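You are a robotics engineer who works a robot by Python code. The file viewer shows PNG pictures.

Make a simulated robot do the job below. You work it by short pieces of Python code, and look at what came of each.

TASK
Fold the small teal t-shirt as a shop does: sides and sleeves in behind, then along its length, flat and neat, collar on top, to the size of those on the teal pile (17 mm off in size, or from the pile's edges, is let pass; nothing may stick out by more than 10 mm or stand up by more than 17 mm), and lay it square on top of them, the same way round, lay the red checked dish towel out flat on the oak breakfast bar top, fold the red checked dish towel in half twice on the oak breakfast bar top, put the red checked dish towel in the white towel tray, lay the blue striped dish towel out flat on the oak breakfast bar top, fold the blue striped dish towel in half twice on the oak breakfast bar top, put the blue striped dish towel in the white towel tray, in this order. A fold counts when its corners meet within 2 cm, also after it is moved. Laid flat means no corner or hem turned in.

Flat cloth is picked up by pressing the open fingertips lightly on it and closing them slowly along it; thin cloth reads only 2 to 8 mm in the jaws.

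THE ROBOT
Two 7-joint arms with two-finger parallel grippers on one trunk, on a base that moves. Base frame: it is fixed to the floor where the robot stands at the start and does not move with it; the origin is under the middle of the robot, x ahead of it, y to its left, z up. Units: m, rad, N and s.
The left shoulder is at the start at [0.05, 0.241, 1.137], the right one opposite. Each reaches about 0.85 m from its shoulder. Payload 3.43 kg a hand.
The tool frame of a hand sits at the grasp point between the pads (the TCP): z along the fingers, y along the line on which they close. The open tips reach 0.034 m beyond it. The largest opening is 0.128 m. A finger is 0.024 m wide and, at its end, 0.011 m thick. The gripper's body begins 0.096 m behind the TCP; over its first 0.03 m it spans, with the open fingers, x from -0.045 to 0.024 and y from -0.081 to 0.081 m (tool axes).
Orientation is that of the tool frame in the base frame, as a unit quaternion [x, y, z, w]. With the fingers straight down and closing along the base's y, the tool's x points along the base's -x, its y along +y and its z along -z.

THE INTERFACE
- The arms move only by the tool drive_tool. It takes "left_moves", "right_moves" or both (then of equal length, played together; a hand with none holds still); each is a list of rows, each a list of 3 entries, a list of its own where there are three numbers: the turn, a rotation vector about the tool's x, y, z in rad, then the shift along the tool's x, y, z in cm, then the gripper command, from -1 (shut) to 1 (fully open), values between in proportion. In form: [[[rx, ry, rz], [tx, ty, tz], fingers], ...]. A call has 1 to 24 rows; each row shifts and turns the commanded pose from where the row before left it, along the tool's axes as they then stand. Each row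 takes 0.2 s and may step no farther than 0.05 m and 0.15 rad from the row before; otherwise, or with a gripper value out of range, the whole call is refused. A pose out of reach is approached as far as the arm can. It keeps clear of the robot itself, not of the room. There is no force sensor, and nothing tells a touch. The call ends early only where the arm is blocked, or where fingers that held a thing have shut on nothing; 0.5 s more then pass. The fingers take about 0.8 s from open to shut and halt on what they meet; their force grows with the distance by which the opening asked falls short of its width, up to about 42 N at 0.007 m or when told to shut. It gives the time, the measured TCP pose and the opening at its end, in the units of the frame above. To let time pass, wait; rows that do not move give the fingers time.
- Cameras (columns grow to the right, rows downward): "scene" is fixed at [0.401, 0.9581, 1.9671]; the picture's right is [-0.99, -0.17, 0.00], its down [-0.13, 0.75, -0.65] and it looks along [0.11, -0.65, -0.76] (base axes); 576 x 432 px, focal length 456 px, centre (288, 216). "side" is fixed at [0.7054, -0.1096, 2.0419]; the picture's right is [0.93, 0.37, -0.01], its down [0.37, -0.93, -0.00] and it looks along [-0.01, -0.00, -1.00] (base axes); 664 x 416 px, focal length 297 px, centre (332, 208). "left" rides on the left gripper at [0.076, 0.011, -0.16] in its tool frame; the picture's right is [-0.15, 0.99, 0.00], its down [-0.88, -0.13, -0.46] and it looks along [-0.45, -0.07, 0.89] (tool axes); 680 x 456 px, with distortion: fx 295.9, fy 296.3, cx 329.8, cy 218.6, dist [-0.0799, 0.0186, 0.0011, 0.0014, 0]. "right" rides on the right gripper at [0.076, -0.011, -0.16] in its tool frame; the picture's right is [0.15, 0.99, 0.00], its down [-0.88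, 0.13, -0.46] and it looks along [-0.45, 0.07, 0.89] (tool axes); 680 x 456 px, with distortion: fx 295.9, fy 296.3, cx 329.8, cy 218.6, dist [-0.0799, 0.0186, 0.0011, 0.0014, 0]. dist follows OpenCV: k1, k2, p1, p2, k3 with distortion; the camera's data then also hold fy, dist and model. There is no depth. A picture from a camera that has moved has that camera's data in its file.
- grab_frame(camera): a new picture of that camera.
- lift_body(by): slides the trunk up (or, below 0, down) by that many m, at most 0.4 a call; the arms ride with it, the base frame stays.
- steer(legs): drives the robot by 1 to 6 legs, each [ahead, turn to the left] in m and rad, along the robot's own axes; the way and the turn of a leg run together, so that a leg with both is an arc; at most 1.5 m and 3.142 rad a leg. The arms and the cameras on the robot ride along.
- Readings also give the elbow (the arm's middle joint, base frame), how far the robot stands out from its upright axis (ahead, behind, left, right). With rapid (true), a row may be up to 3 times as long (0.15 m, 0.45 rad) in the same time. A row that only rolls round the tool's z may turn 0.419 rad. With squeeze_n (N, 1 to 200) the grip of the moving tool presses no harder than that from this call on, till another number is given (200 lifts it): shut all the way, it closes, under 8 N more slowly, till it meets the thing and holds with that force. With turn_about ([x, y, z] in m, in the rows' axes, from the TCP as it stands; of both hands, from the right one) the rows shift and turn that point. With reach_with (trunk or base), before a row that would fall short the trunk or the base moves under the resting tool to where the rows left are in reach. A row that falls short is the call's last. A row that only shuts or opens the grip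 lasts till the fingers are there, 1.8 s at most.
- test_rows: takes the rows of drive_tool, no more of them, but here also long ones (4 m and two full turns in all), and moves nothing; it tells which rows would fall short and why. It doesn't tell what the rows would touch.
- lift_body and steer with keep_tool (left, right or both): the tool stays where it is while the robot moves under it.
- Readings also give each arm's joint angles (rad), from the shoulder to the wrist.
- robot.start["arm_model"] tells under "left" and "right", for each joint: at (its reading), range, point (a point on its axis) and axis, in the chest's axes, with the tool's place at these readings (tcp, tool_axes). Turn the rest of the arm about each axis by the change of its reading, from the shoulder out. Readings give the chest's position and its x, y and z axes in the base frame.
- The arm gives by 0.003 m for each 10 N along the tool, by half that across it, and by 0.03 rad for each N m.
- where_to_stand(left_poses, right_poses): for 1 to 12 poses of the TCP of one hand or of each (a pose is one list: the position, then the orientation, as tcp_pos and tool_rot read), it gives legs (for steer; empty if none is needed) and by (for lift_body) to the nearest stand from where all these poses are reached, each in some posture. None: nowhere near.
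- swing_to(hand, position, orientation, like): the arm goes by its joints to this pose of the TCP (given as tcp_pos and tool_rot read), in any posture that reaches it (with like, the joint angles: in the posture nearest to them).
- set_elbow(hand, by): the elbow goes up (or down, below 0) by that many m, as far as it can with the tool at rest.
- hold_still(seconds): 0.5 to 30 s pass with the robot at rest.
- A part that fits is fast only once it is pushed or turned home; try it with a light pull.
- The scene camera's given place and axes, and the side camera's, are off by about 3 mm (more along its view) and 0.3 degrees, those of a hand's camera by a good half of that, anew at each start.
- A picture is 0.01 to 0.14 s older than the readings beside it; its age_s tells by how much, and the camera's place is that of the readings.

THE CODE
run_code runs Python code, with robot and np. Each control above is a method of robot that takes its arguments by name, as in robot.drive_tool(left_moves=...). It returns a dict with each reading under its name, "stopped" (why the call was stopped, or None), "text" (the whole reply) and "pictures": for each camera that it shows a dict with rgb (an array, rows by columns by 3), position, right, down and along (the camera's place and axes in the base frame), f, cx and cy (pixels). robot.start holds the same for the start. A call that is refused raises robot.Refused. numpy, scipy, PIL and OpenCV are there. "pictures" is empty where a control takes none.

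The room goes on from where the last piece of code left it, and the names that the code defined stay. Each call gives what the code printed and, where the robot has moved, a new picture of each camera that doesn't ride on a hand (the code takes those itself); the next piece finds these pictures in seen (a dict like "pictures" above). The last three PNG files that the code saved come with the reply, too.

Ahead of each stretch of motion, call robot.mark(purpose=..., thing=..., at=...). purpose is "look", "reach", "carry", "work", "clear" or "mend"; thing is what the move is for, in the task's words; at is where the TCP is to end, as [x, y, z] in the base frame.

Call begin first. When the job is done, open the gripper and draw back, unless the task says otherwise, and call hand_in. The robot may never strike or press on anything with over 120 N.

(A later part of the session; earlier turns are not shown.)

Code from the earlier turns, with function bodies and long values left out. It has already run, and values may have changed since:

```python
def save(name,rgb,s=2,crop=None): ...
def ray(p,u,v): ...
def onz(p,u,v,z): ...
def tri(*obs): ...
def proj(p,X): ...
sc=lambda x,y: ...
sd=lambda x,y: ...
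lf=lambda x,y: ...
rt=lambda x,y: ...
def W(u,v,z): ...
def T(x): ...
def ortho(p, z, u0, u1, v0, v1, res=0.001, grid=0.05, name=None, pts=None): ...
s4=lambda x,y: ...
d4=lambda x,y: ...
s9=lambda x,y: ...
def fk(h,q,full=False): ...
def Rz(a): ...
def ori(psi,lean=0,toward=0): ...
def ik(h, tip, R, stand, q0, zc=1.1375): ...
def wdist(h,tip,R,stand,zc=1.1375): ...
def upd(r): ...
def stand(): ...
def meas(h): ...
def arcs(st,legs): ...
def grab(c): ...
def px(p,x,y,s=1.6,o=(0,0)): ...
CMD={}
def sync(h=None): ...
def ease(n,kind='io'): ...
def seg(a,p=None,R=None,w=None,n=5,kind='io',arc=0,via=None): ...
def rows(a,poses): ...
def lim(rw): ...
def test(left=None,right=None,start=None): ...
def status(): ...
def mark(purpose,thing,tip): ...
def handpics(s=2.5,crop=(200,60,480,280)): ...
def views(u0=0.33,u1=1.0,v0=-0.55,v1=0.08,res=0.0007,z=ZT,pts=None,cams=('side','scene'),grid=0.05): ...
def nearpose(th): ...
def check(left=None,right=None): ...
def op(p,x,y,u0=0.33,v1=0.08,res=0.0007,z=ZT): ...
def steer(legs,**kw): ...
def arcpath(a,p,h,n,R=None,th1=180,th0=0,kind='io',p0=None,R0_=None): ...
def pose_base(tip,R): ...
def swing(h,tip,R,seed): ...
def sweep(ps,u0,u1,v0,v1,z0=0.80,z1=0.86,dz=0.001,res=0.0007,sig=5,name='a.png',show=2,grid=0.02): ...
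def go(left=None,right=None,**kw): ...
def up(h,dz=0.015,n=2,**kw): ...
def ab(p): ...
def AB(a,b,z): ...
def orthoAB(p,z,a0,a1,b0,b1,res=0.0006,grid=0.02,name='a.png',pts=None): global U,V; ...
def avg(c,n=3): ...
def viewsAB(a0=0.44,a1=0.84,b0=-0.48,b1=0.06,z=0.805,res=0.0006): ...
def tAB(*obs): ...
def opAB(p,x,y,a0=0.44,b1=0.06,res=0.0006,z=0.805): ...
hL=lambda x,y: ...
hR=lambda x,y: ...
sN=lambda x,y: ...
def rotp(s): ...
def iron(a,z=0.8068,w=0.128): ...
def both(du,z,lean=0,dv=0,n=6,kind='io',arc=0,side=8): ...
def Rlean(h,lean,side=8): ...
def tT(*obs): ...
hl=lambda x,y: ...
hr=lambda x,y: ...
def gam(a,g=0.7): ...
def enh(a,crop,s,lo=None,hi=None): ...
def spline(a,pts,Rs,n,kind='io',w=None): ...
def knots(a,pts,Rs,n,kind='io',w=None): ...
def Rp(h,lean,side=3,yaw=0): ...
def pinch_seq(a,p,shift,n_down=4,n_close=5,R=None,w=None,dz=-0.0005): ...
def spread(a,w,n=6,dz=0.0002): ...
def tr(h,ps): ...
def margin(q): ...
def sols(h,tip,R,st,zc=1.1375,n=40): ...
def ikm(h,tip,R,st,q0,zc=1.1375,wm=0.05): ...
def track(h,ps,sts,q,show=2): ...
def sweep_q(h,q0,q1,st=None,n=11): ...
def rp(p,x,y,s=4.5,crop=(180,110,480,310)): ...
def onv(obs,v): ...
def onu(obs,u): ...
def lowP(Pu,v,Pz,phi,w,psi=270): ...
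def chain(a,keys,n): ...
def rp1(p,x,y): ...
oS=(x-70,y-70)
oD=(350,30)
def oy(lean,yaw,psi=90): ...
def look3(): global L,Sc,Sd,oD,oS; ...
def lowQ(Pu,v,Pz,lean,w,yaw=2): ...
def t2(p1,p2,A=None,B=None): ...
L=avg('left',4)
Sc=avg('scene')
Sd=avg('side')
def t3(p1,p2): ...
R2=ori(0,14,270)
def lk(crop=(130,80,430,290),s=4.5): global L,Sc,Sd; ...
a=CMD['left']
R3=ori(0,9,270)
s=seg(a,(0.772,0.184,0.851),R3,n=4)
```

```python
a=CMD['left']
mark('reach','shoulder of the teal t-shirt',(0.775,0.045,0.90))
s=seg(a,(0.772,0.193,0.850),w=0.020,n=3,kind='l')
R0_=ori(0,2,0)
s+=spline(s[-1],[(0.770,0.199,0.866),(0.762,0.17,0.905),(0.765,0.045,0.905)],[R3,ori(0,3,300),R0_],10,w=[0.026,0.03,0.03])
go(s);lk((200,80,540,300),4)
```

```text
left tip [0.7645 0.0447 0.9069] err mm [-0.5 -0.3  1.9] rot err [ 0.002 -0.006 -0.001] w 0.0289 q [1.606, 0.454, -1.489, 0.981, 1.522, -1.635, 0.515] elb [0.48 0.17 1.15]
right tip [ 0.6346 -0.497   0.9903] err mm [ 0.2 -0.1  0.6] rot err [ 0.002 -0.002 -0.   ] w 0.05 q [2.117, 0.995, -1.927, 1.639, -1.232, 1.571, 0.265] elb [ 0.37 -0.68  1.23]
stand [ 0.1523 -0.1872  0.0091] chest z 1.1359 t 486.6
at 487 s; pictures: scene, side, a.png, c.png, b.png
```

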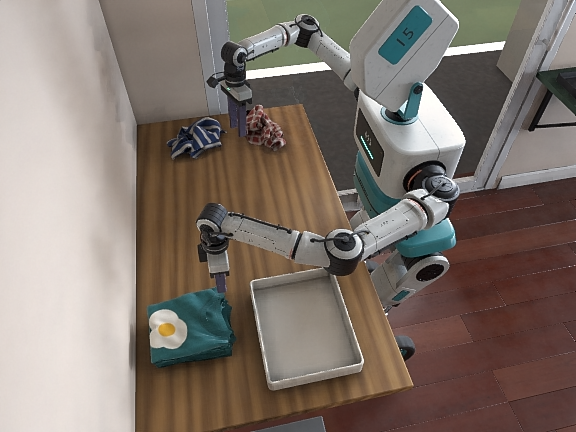

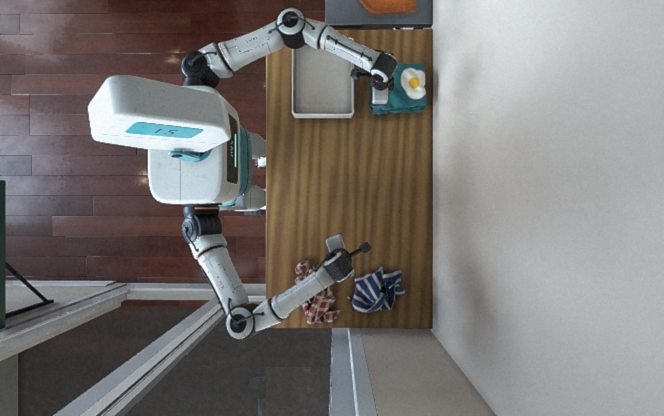

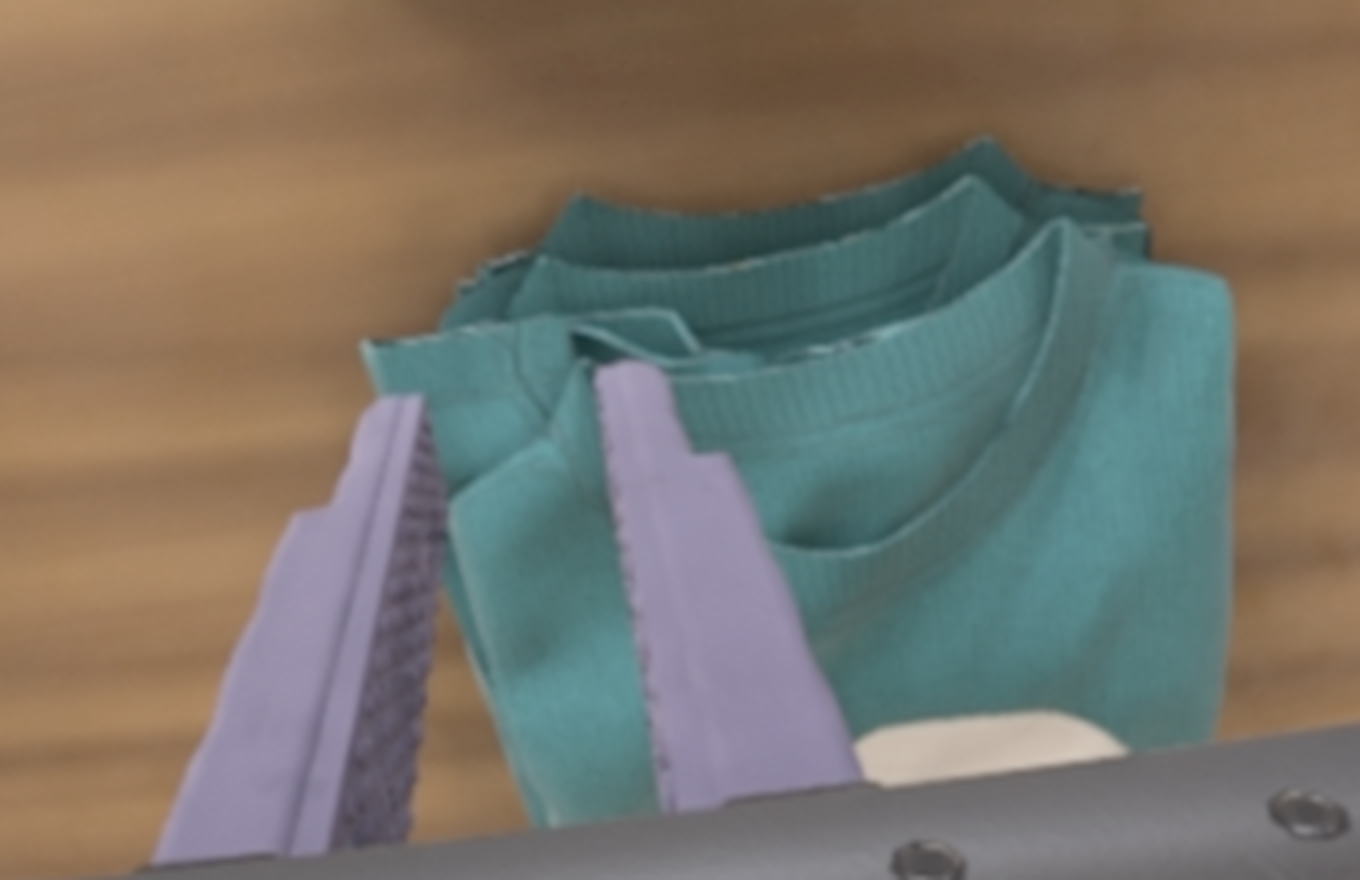

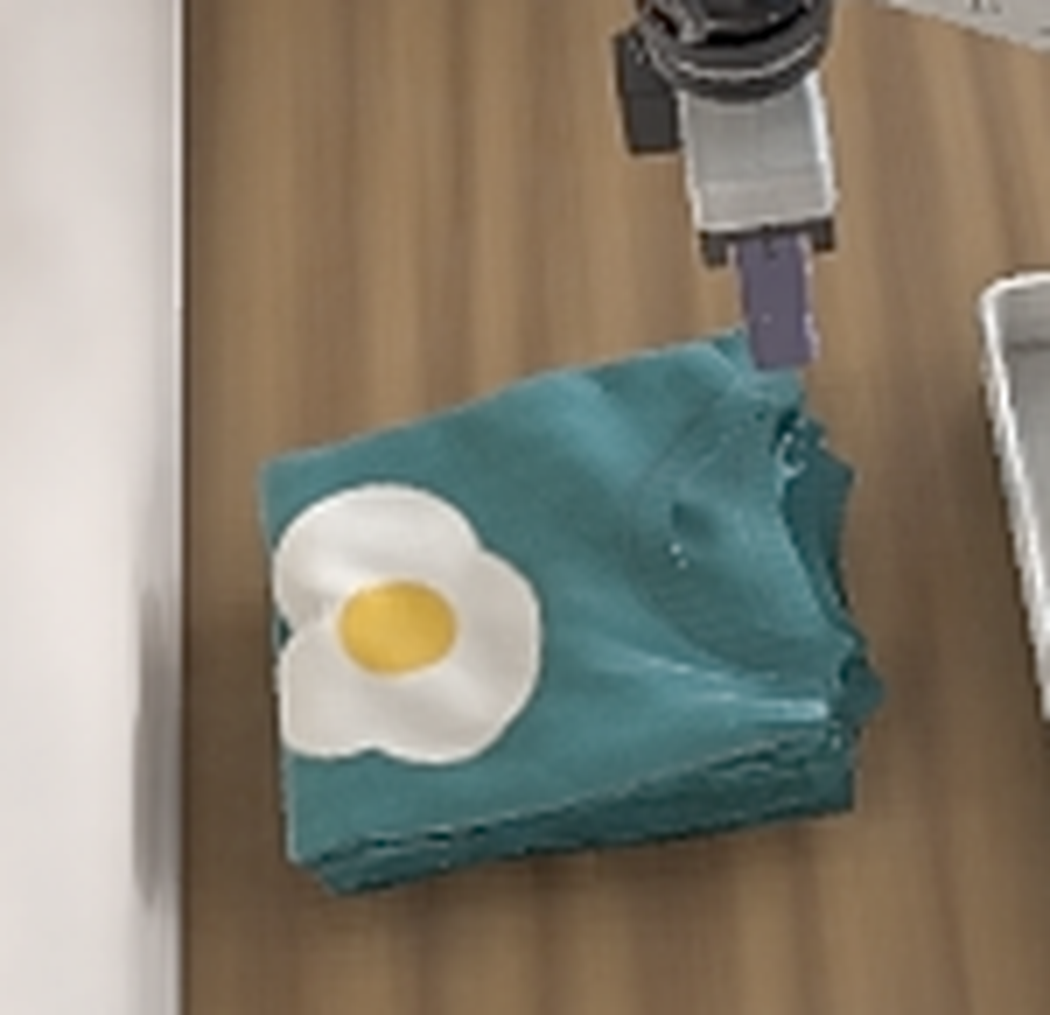

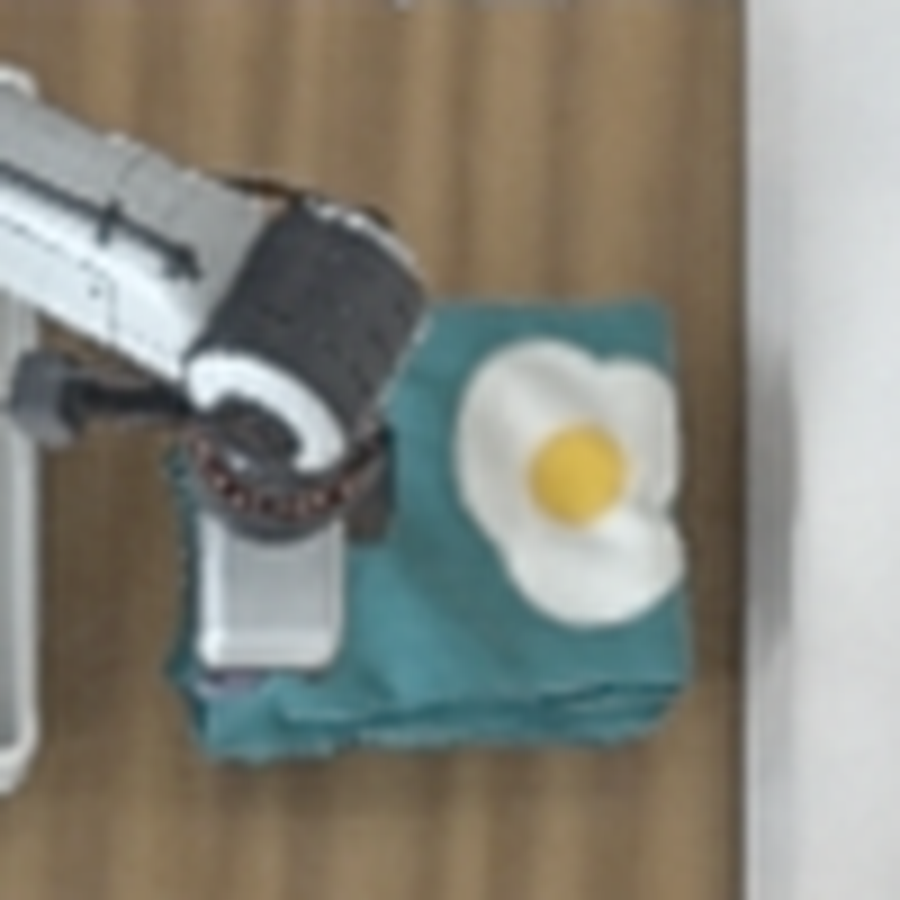

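```python
oL=(200,80)
def pl(x,y): return px(L,x,y,4,oL)
def pd(x,y): return px(Sd,x,y,9,oD)
def ps_(x,y): return px(Sc,x,y,7,oS)
print('shoulder -v',tT(pl(452,510),pd(288,718)),tT(pl(452,510),ps_(700,342)), tT(pd(288,718),ps_(700,342)))
print('hem -v',tT(pl(364,342),pd(207,757)))
for nm,q in [('hem-v',(364,342)),('shoulder',(452,510)),('collar -v',(585,362)),('collar base',(548,440)),('collar +v',(1063,218)),('sh +v',(1228,285))]:
    print(nm,[T(onz(*pl(*q),z)).round(3) for z in (0.845,0.855,0.865)])
print('pile upper tips',T(onz(*pl(543,255),0.8267)).round(4),T(onz(*pl(968,176),0.8267)).round(4))
print('pile lower tips',T(onz(*pl(580,193),0.8055)).round(4),T(onz(*pl(988,137),0.8055)).round(4))
ortho(dict(Sd,rgb=gam(Sd['rgb'])),0.855,0.70,1.02,-0.03,0.26,0.0003,0.02,name='b.png')
ortho(dict(L,rgb=gam(L['rgb'])),0.855,0.70,1.02,-0.03,0.26,0.0003,0.02,name='a.png')
ortho(dict(Sc,rgb=gam(Sc['rgb'])),0.855,0.70,1.02,-0.03,0.26,0.0003,0.02,name='c.png')
```

```text
shoulder -v (array([0.794 , 0.0254, 0.8702]), [0.0001, 0.0001]) (array([0.7989, 0.0234, 0.8642]), [0.002, 0.002]) (array([0.797 , 0.0255, 0.8692]), [0.003, 0.003])
hem -v (array([0.7593, 0.0123, 0.8566]), [0.0009, 0.0009])
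hem-v [array([0.762, 0.01 , 0.845]), array([0.759, 0.012, 0.855]), array([0.756, 0.014, 0.865])]
shoulder [array([0.807, 0.022, 0.845]), array([0.802, 0.023, 0.855]), array([0.797, 0.025, 0.865])]
collar -v [array([0.774, 0.058, 0.845]), array([0.771, 0.058, 0.855]), array([0.767, 0.058, 0.865])]
collar base [array([0.792, 0.047, 0.845]), array([0.788, 0.048, 0.855]), array([0.783, 0.048, 0.865])]
collar +v [array([0.756, 0.165, 0.845]), array([0.753, 0.16 , 0.855]), array([0.75 , 0.156, 0.865])]
sh +v [array([0.776, 0.203, 0.845]), array([0.772, 0.197, 0.855]), array([0.769, 0.192, 0.865])]
pile upper tips [0.7536 0.0519 0.8267] [0.7491 0.1499 0.8267]
pile lower tips [0.7455 0.0627 0.8055] [0.7456 0.162  0.8055]
at 487 s; pictures: b.png, a.png, c.png
```

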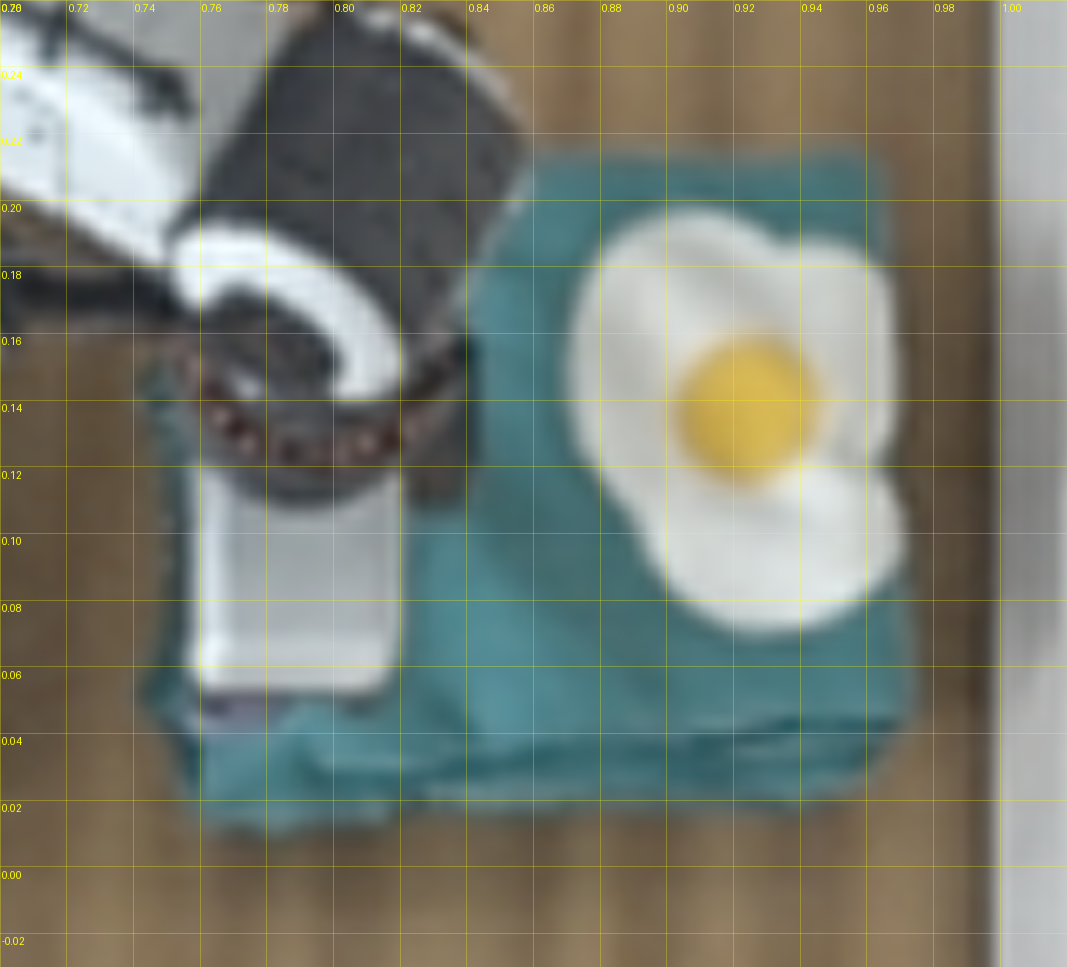

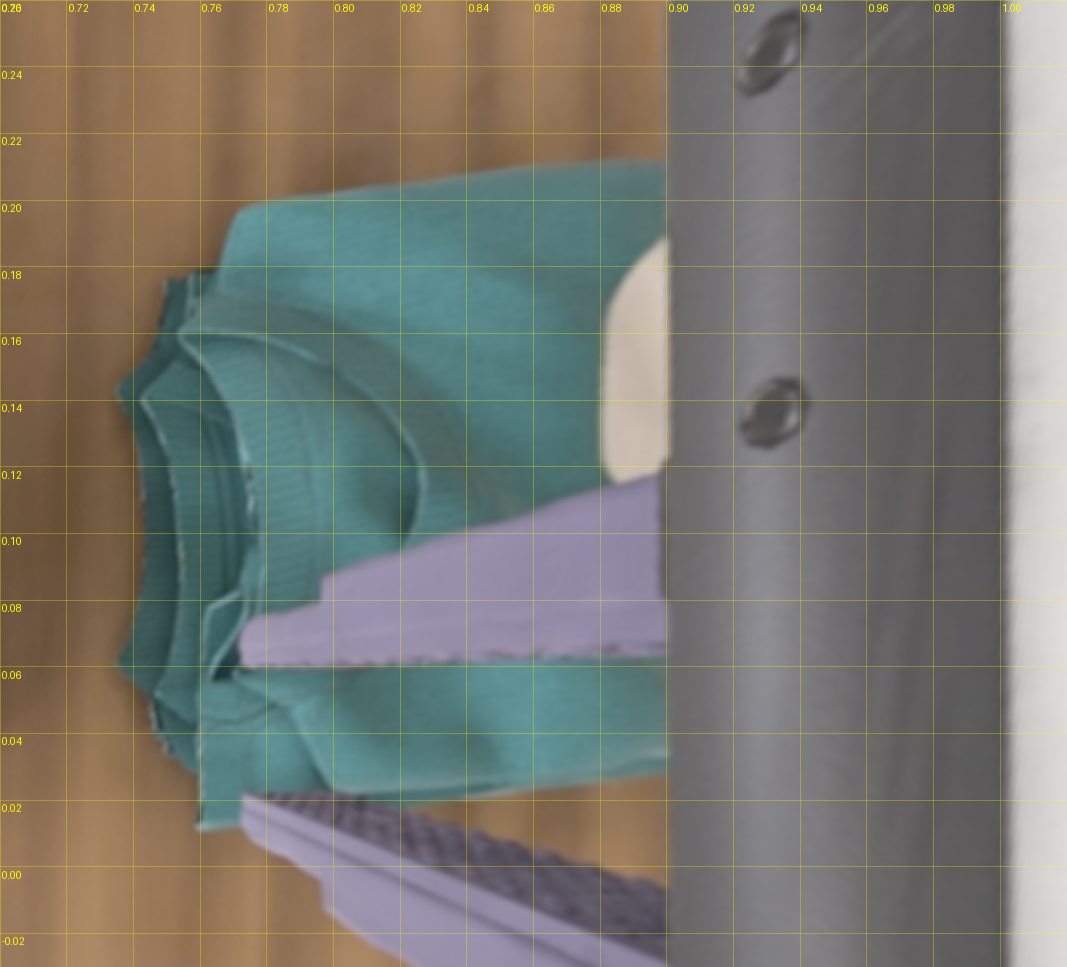

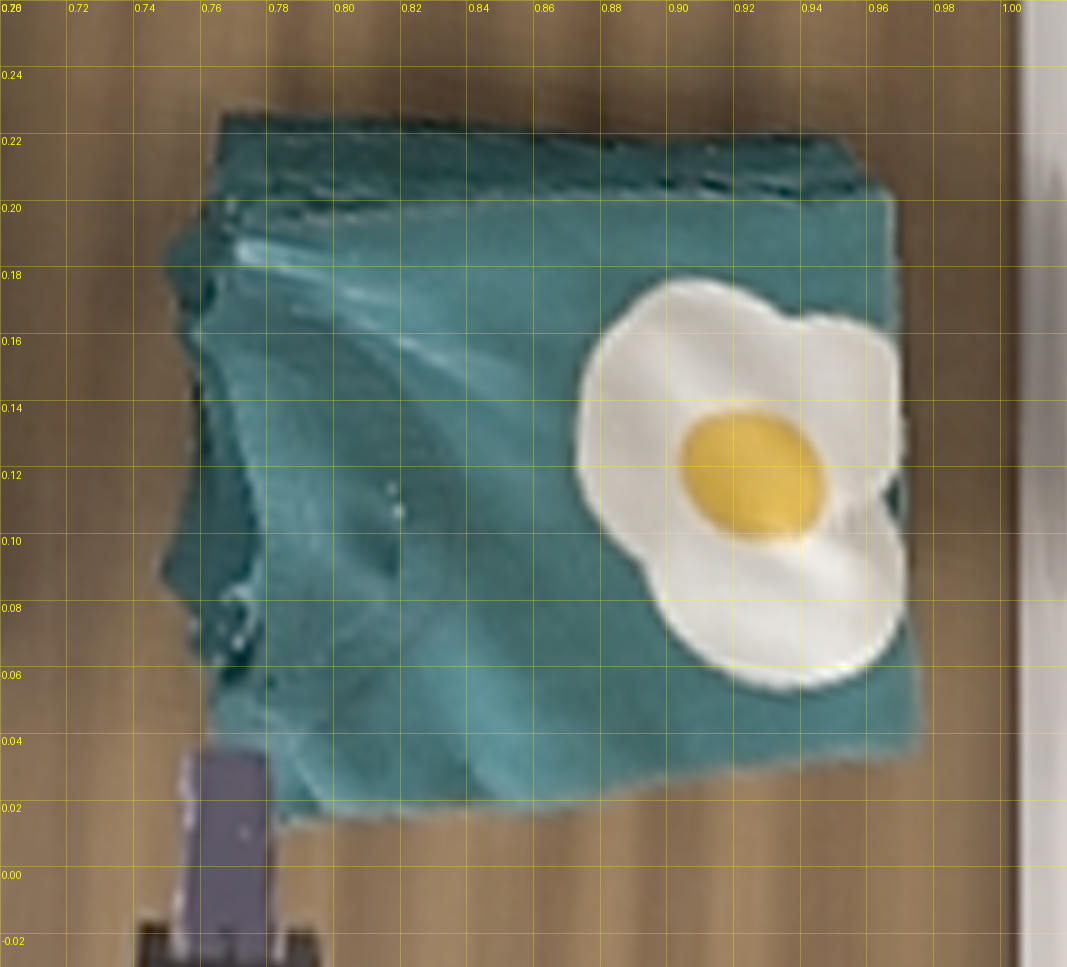

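```python
a=CMD['left']
R4=ori(0,9,0)
mark('reach','shoulder of the teal t-shirt',(0.809,0.032,0.856))
s=spline(a,[(0.80,0.033,0.885),(0.809,0.032,0.8565)],[R4,R4],6,w=[0.03,0.028])
go(s);lk((200,80,540,300),4)
```

```text
left tip [0.8084 0.032  0.8584] err mm [-0.6 -0.   1.9] rot err [-0.    -0.002 -0.002] w 0.0289 q [1.517, 0.387, -1.491, 0.89, 1.421, -1.447, 0.494] elb [0.49 0.16 1.12]
right tip [ 0.6346 -0.497   0.99  ] err mm [ 0.2 -0.1  0.3] rot err [ 0.002 -0.002 -0.   ] w 0.05 q [2.117, 0.997, -1.929, 1.639, -1.232, 1.571, 0.265] elb [ 0.37 -0.68  1.23]
stand [ 0.1523 -0.1872  0.0091] chest z 1.136 t 488.2
at 488 s; pictures: scene, side, a.png, c.png, b.png
```

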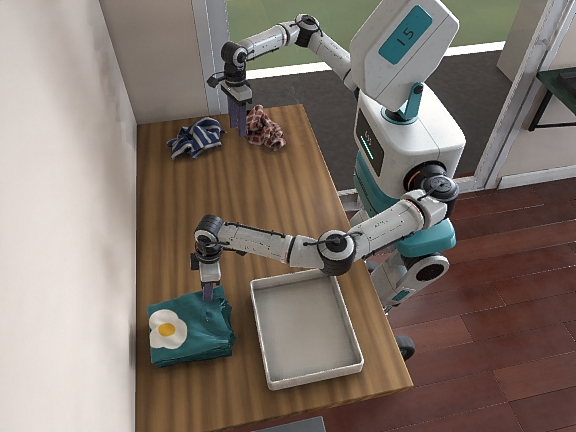

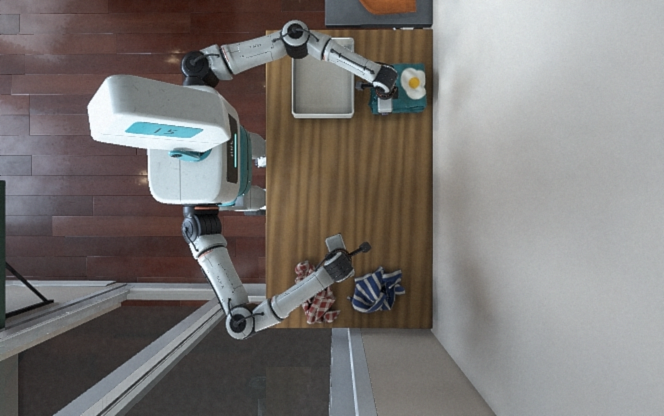

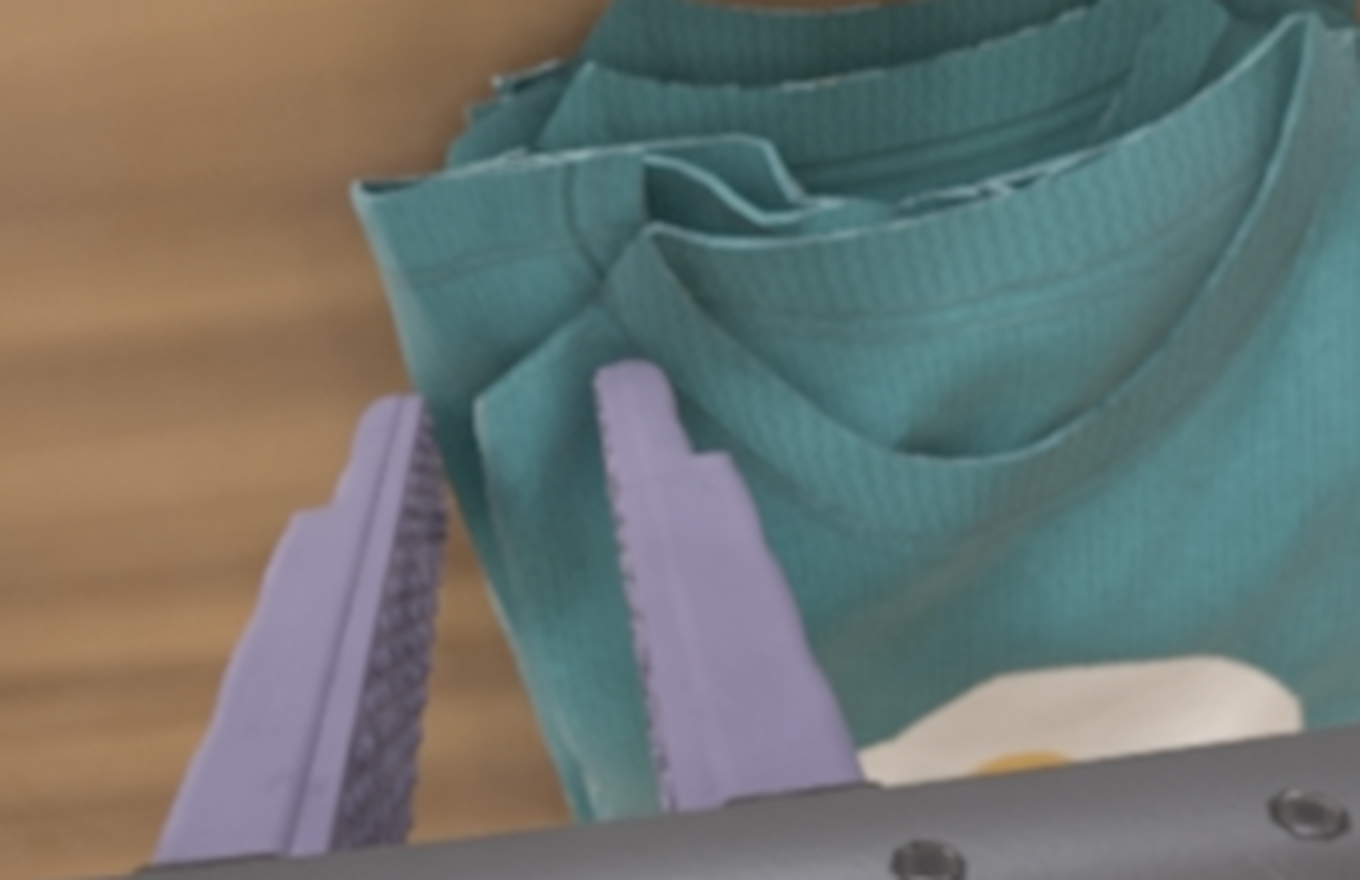

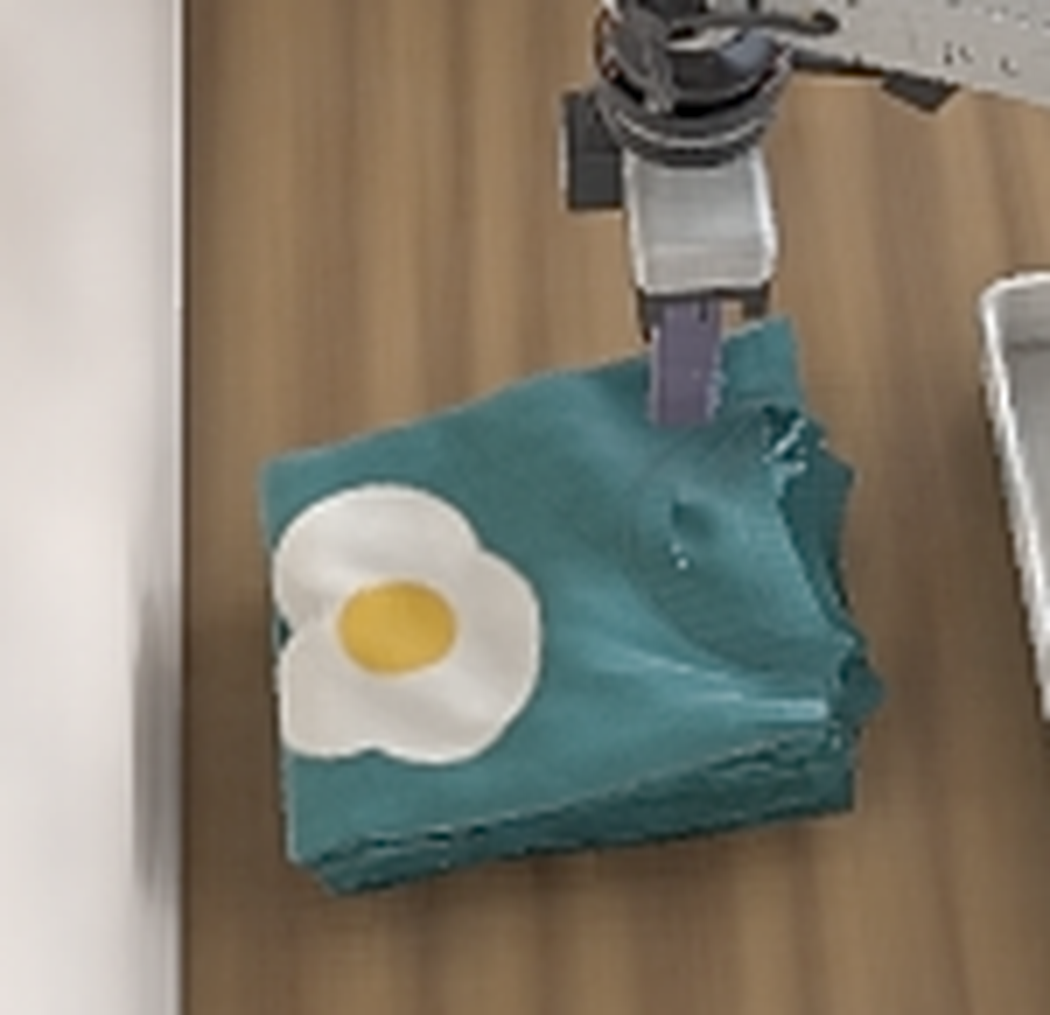

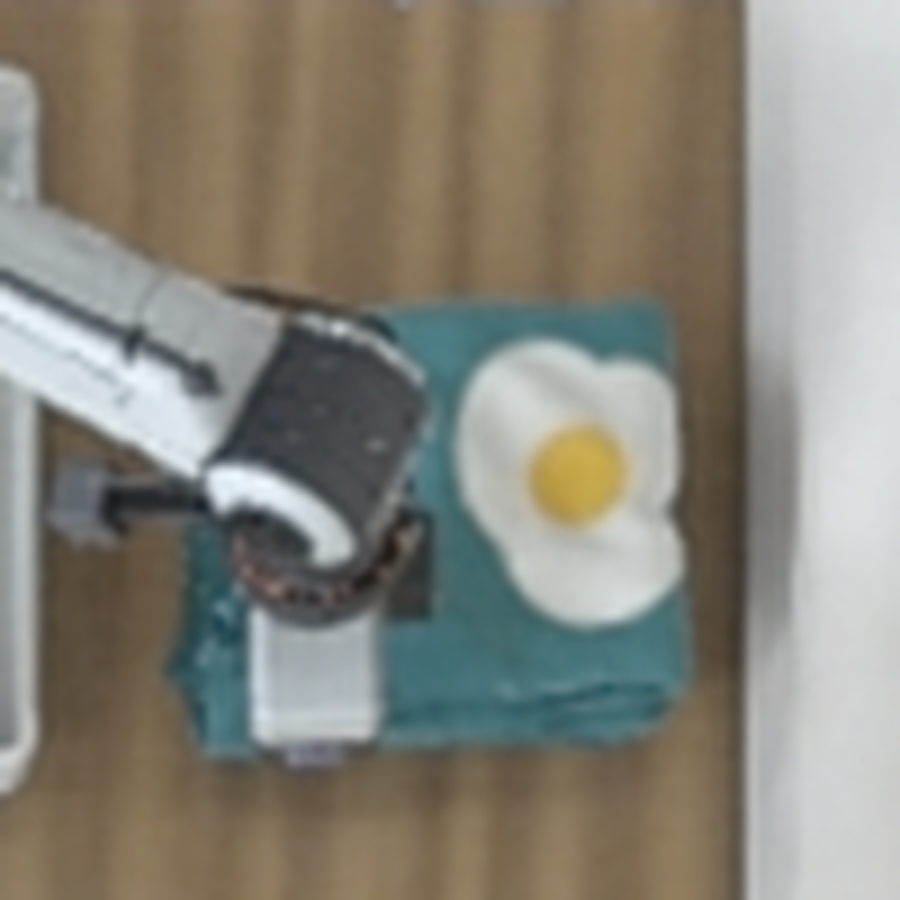

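```python
a=CMD['left']
mark('work','shoulder of the teal t-shirt',(0.787,0.04,0.858))
s=seg(a,(0.809,0.0335,0.855),w=0.025,n=1,kind='l')
s+=seg(s[-1],(0.809,0.041,0.8545),w=0.0,n=4,kind='l')
s+=[(s[-1][0]+[0,0,0.0003],R4,0.0),(s[-1][0]+[0,0,0.0006],R4,0.0)]
s+=spline(s[-1],[(0.806,0.041,0.860),(0.798,0.040,0.862)],[R4,R4],3)
go(s);lk((200,60,540,280),4)
```

```text
left tip [0.7982 0.0406 0.8639] err mm [0.2 0.6 1.9] rot err [-0.001 -0.006  0.001] w 0.0034 q [1.518, 0.45, -1.482, 0.986, 1.414, -1.459, 0.527] elb [0.48 0.17 1.12]
right tip [ 0.6346 -0.4967  0.9901] err mm [0.2 0.1 0.4] rot err [ 0.002 -0.002 -0.   ] w 0.05 q [2.117, 0.997, -1.929, 1.639, -1.232, 1.571, 0.265] elb [ 0.37 -0.68  1.23]
stand [ 0.1523 -0.1871  0.0091] chest z 1.136 t 490.5
at 493 s; pictures: scene, side, a.png, c.png, b.png
```

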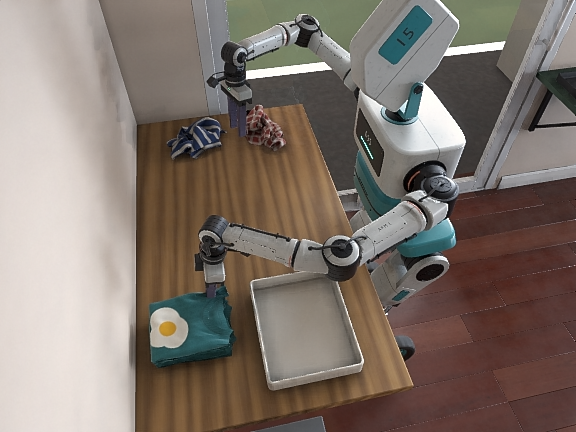

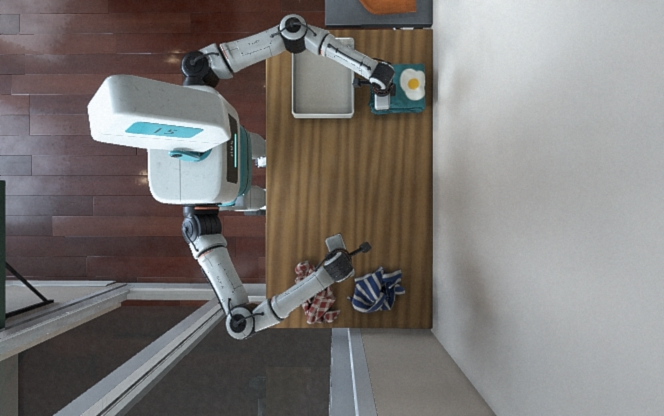

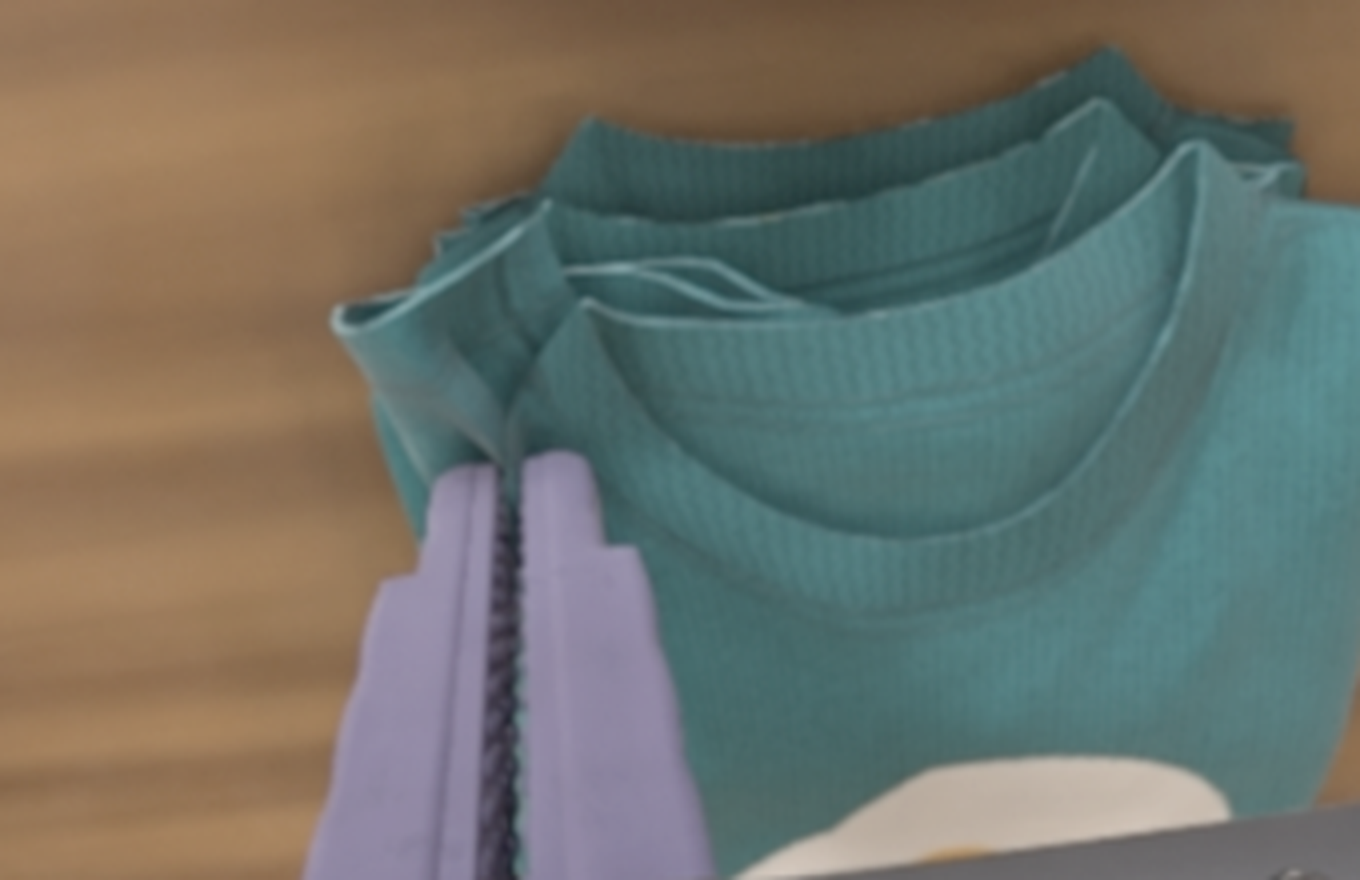

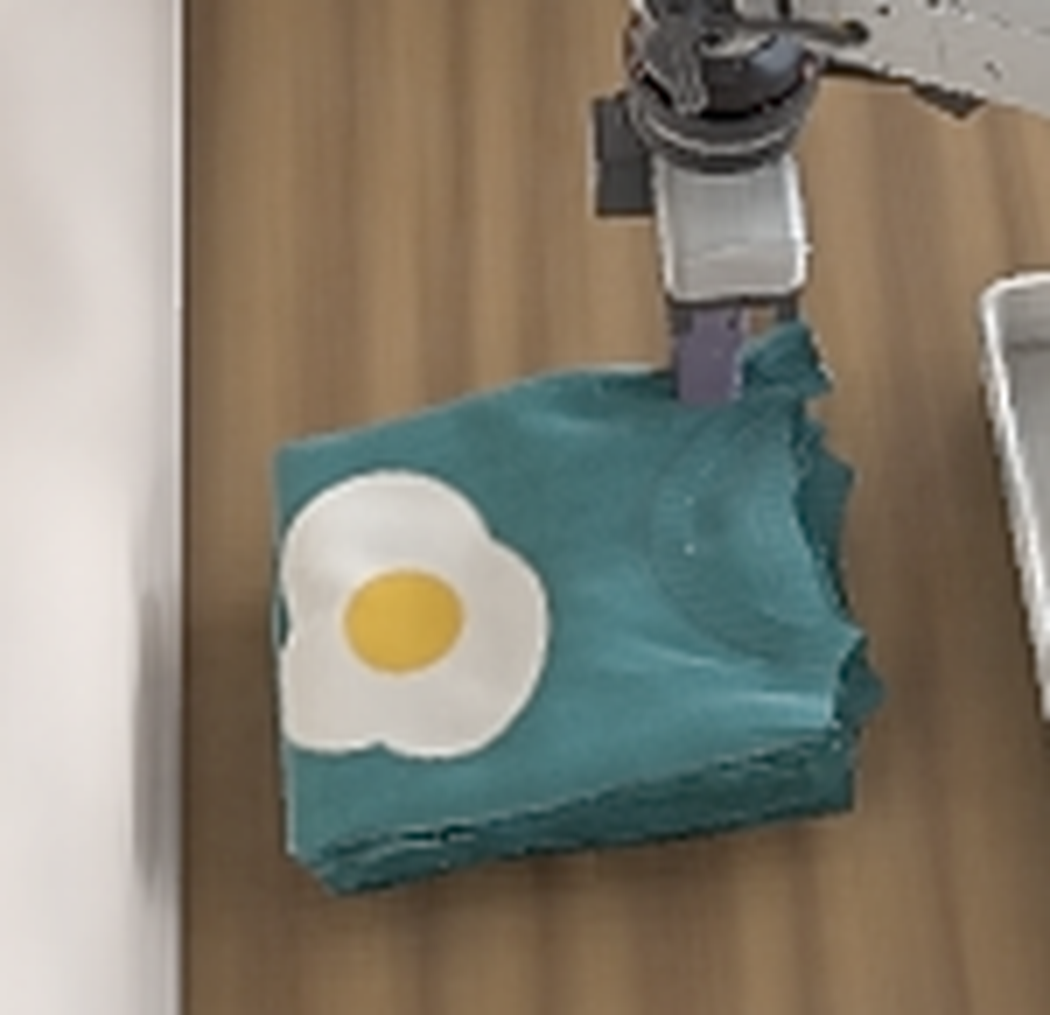

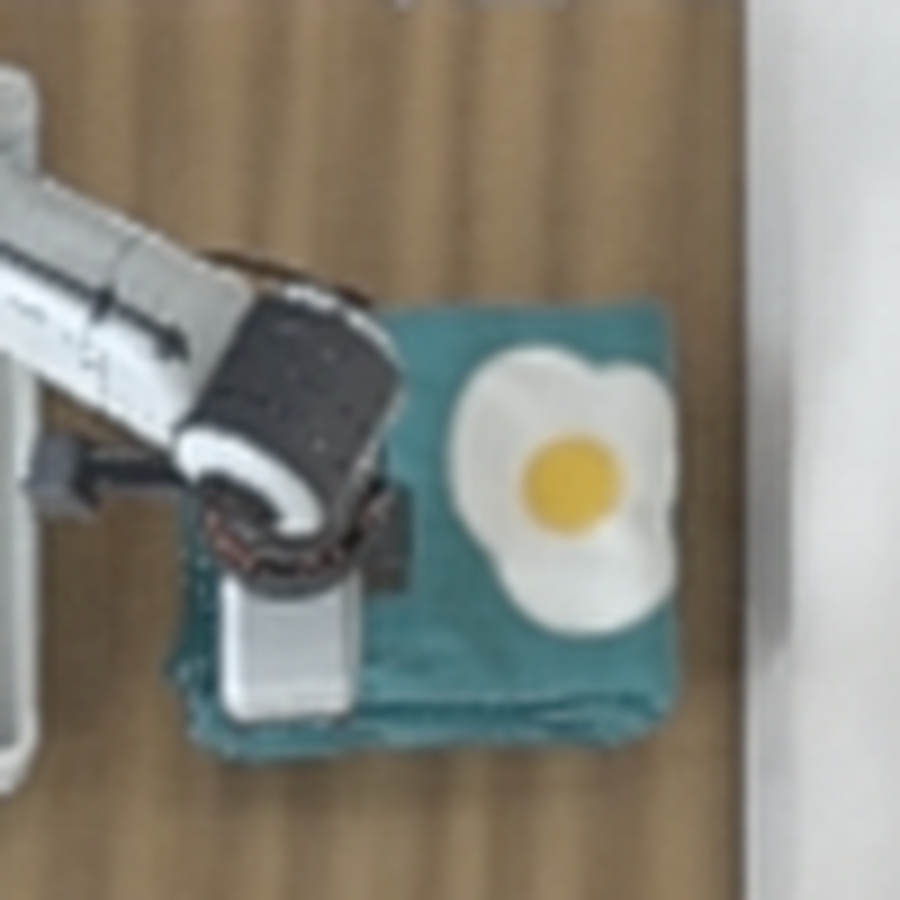

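```python
a=CMD['left']
mark('clear','teal t-shirt',(0.775,0.03,0.90))
s=seg(a,(0.798,0.037,0.856),n=2)
s+=seg(s[-1],(0.798,0.026,0.855),w=0.026,n=4,kind='l')
s+=spline(s[-1],[(0.797,0.021,0.866),(0.775,0.025,0.905)],[R4,R4],5,w=[0.03,0.034])
go(s);lk((200,60,540,280),4)
```

```text
left tip [0.7747 0.0251 0.9071] err mm [-0.3  0.1  2.1] rot err [ 0.004 -0.001  0.001] w 0.0352 q [1.59, 0.489, -1.477, 1.133, 1.447, -1.548, 0.63] elb [0.48 0.19 1.14]
right tip [ 0.6346 -0.4969  0.99  ] err mm [ 0.2 -0.1  0.3] rot err [0. 0. 0.] w 0.05 q [2.115, 0.997, -1.929, 1.641, -1.232, 1.569, 0.267] elb [ 0.37 -0.68  1.23]
stand [ 0.1523 -0.1872  0.0091] chest z 1.1369 t 495.5
at 496 s; pictures: scene, side, a.png, c.png, b.png
```

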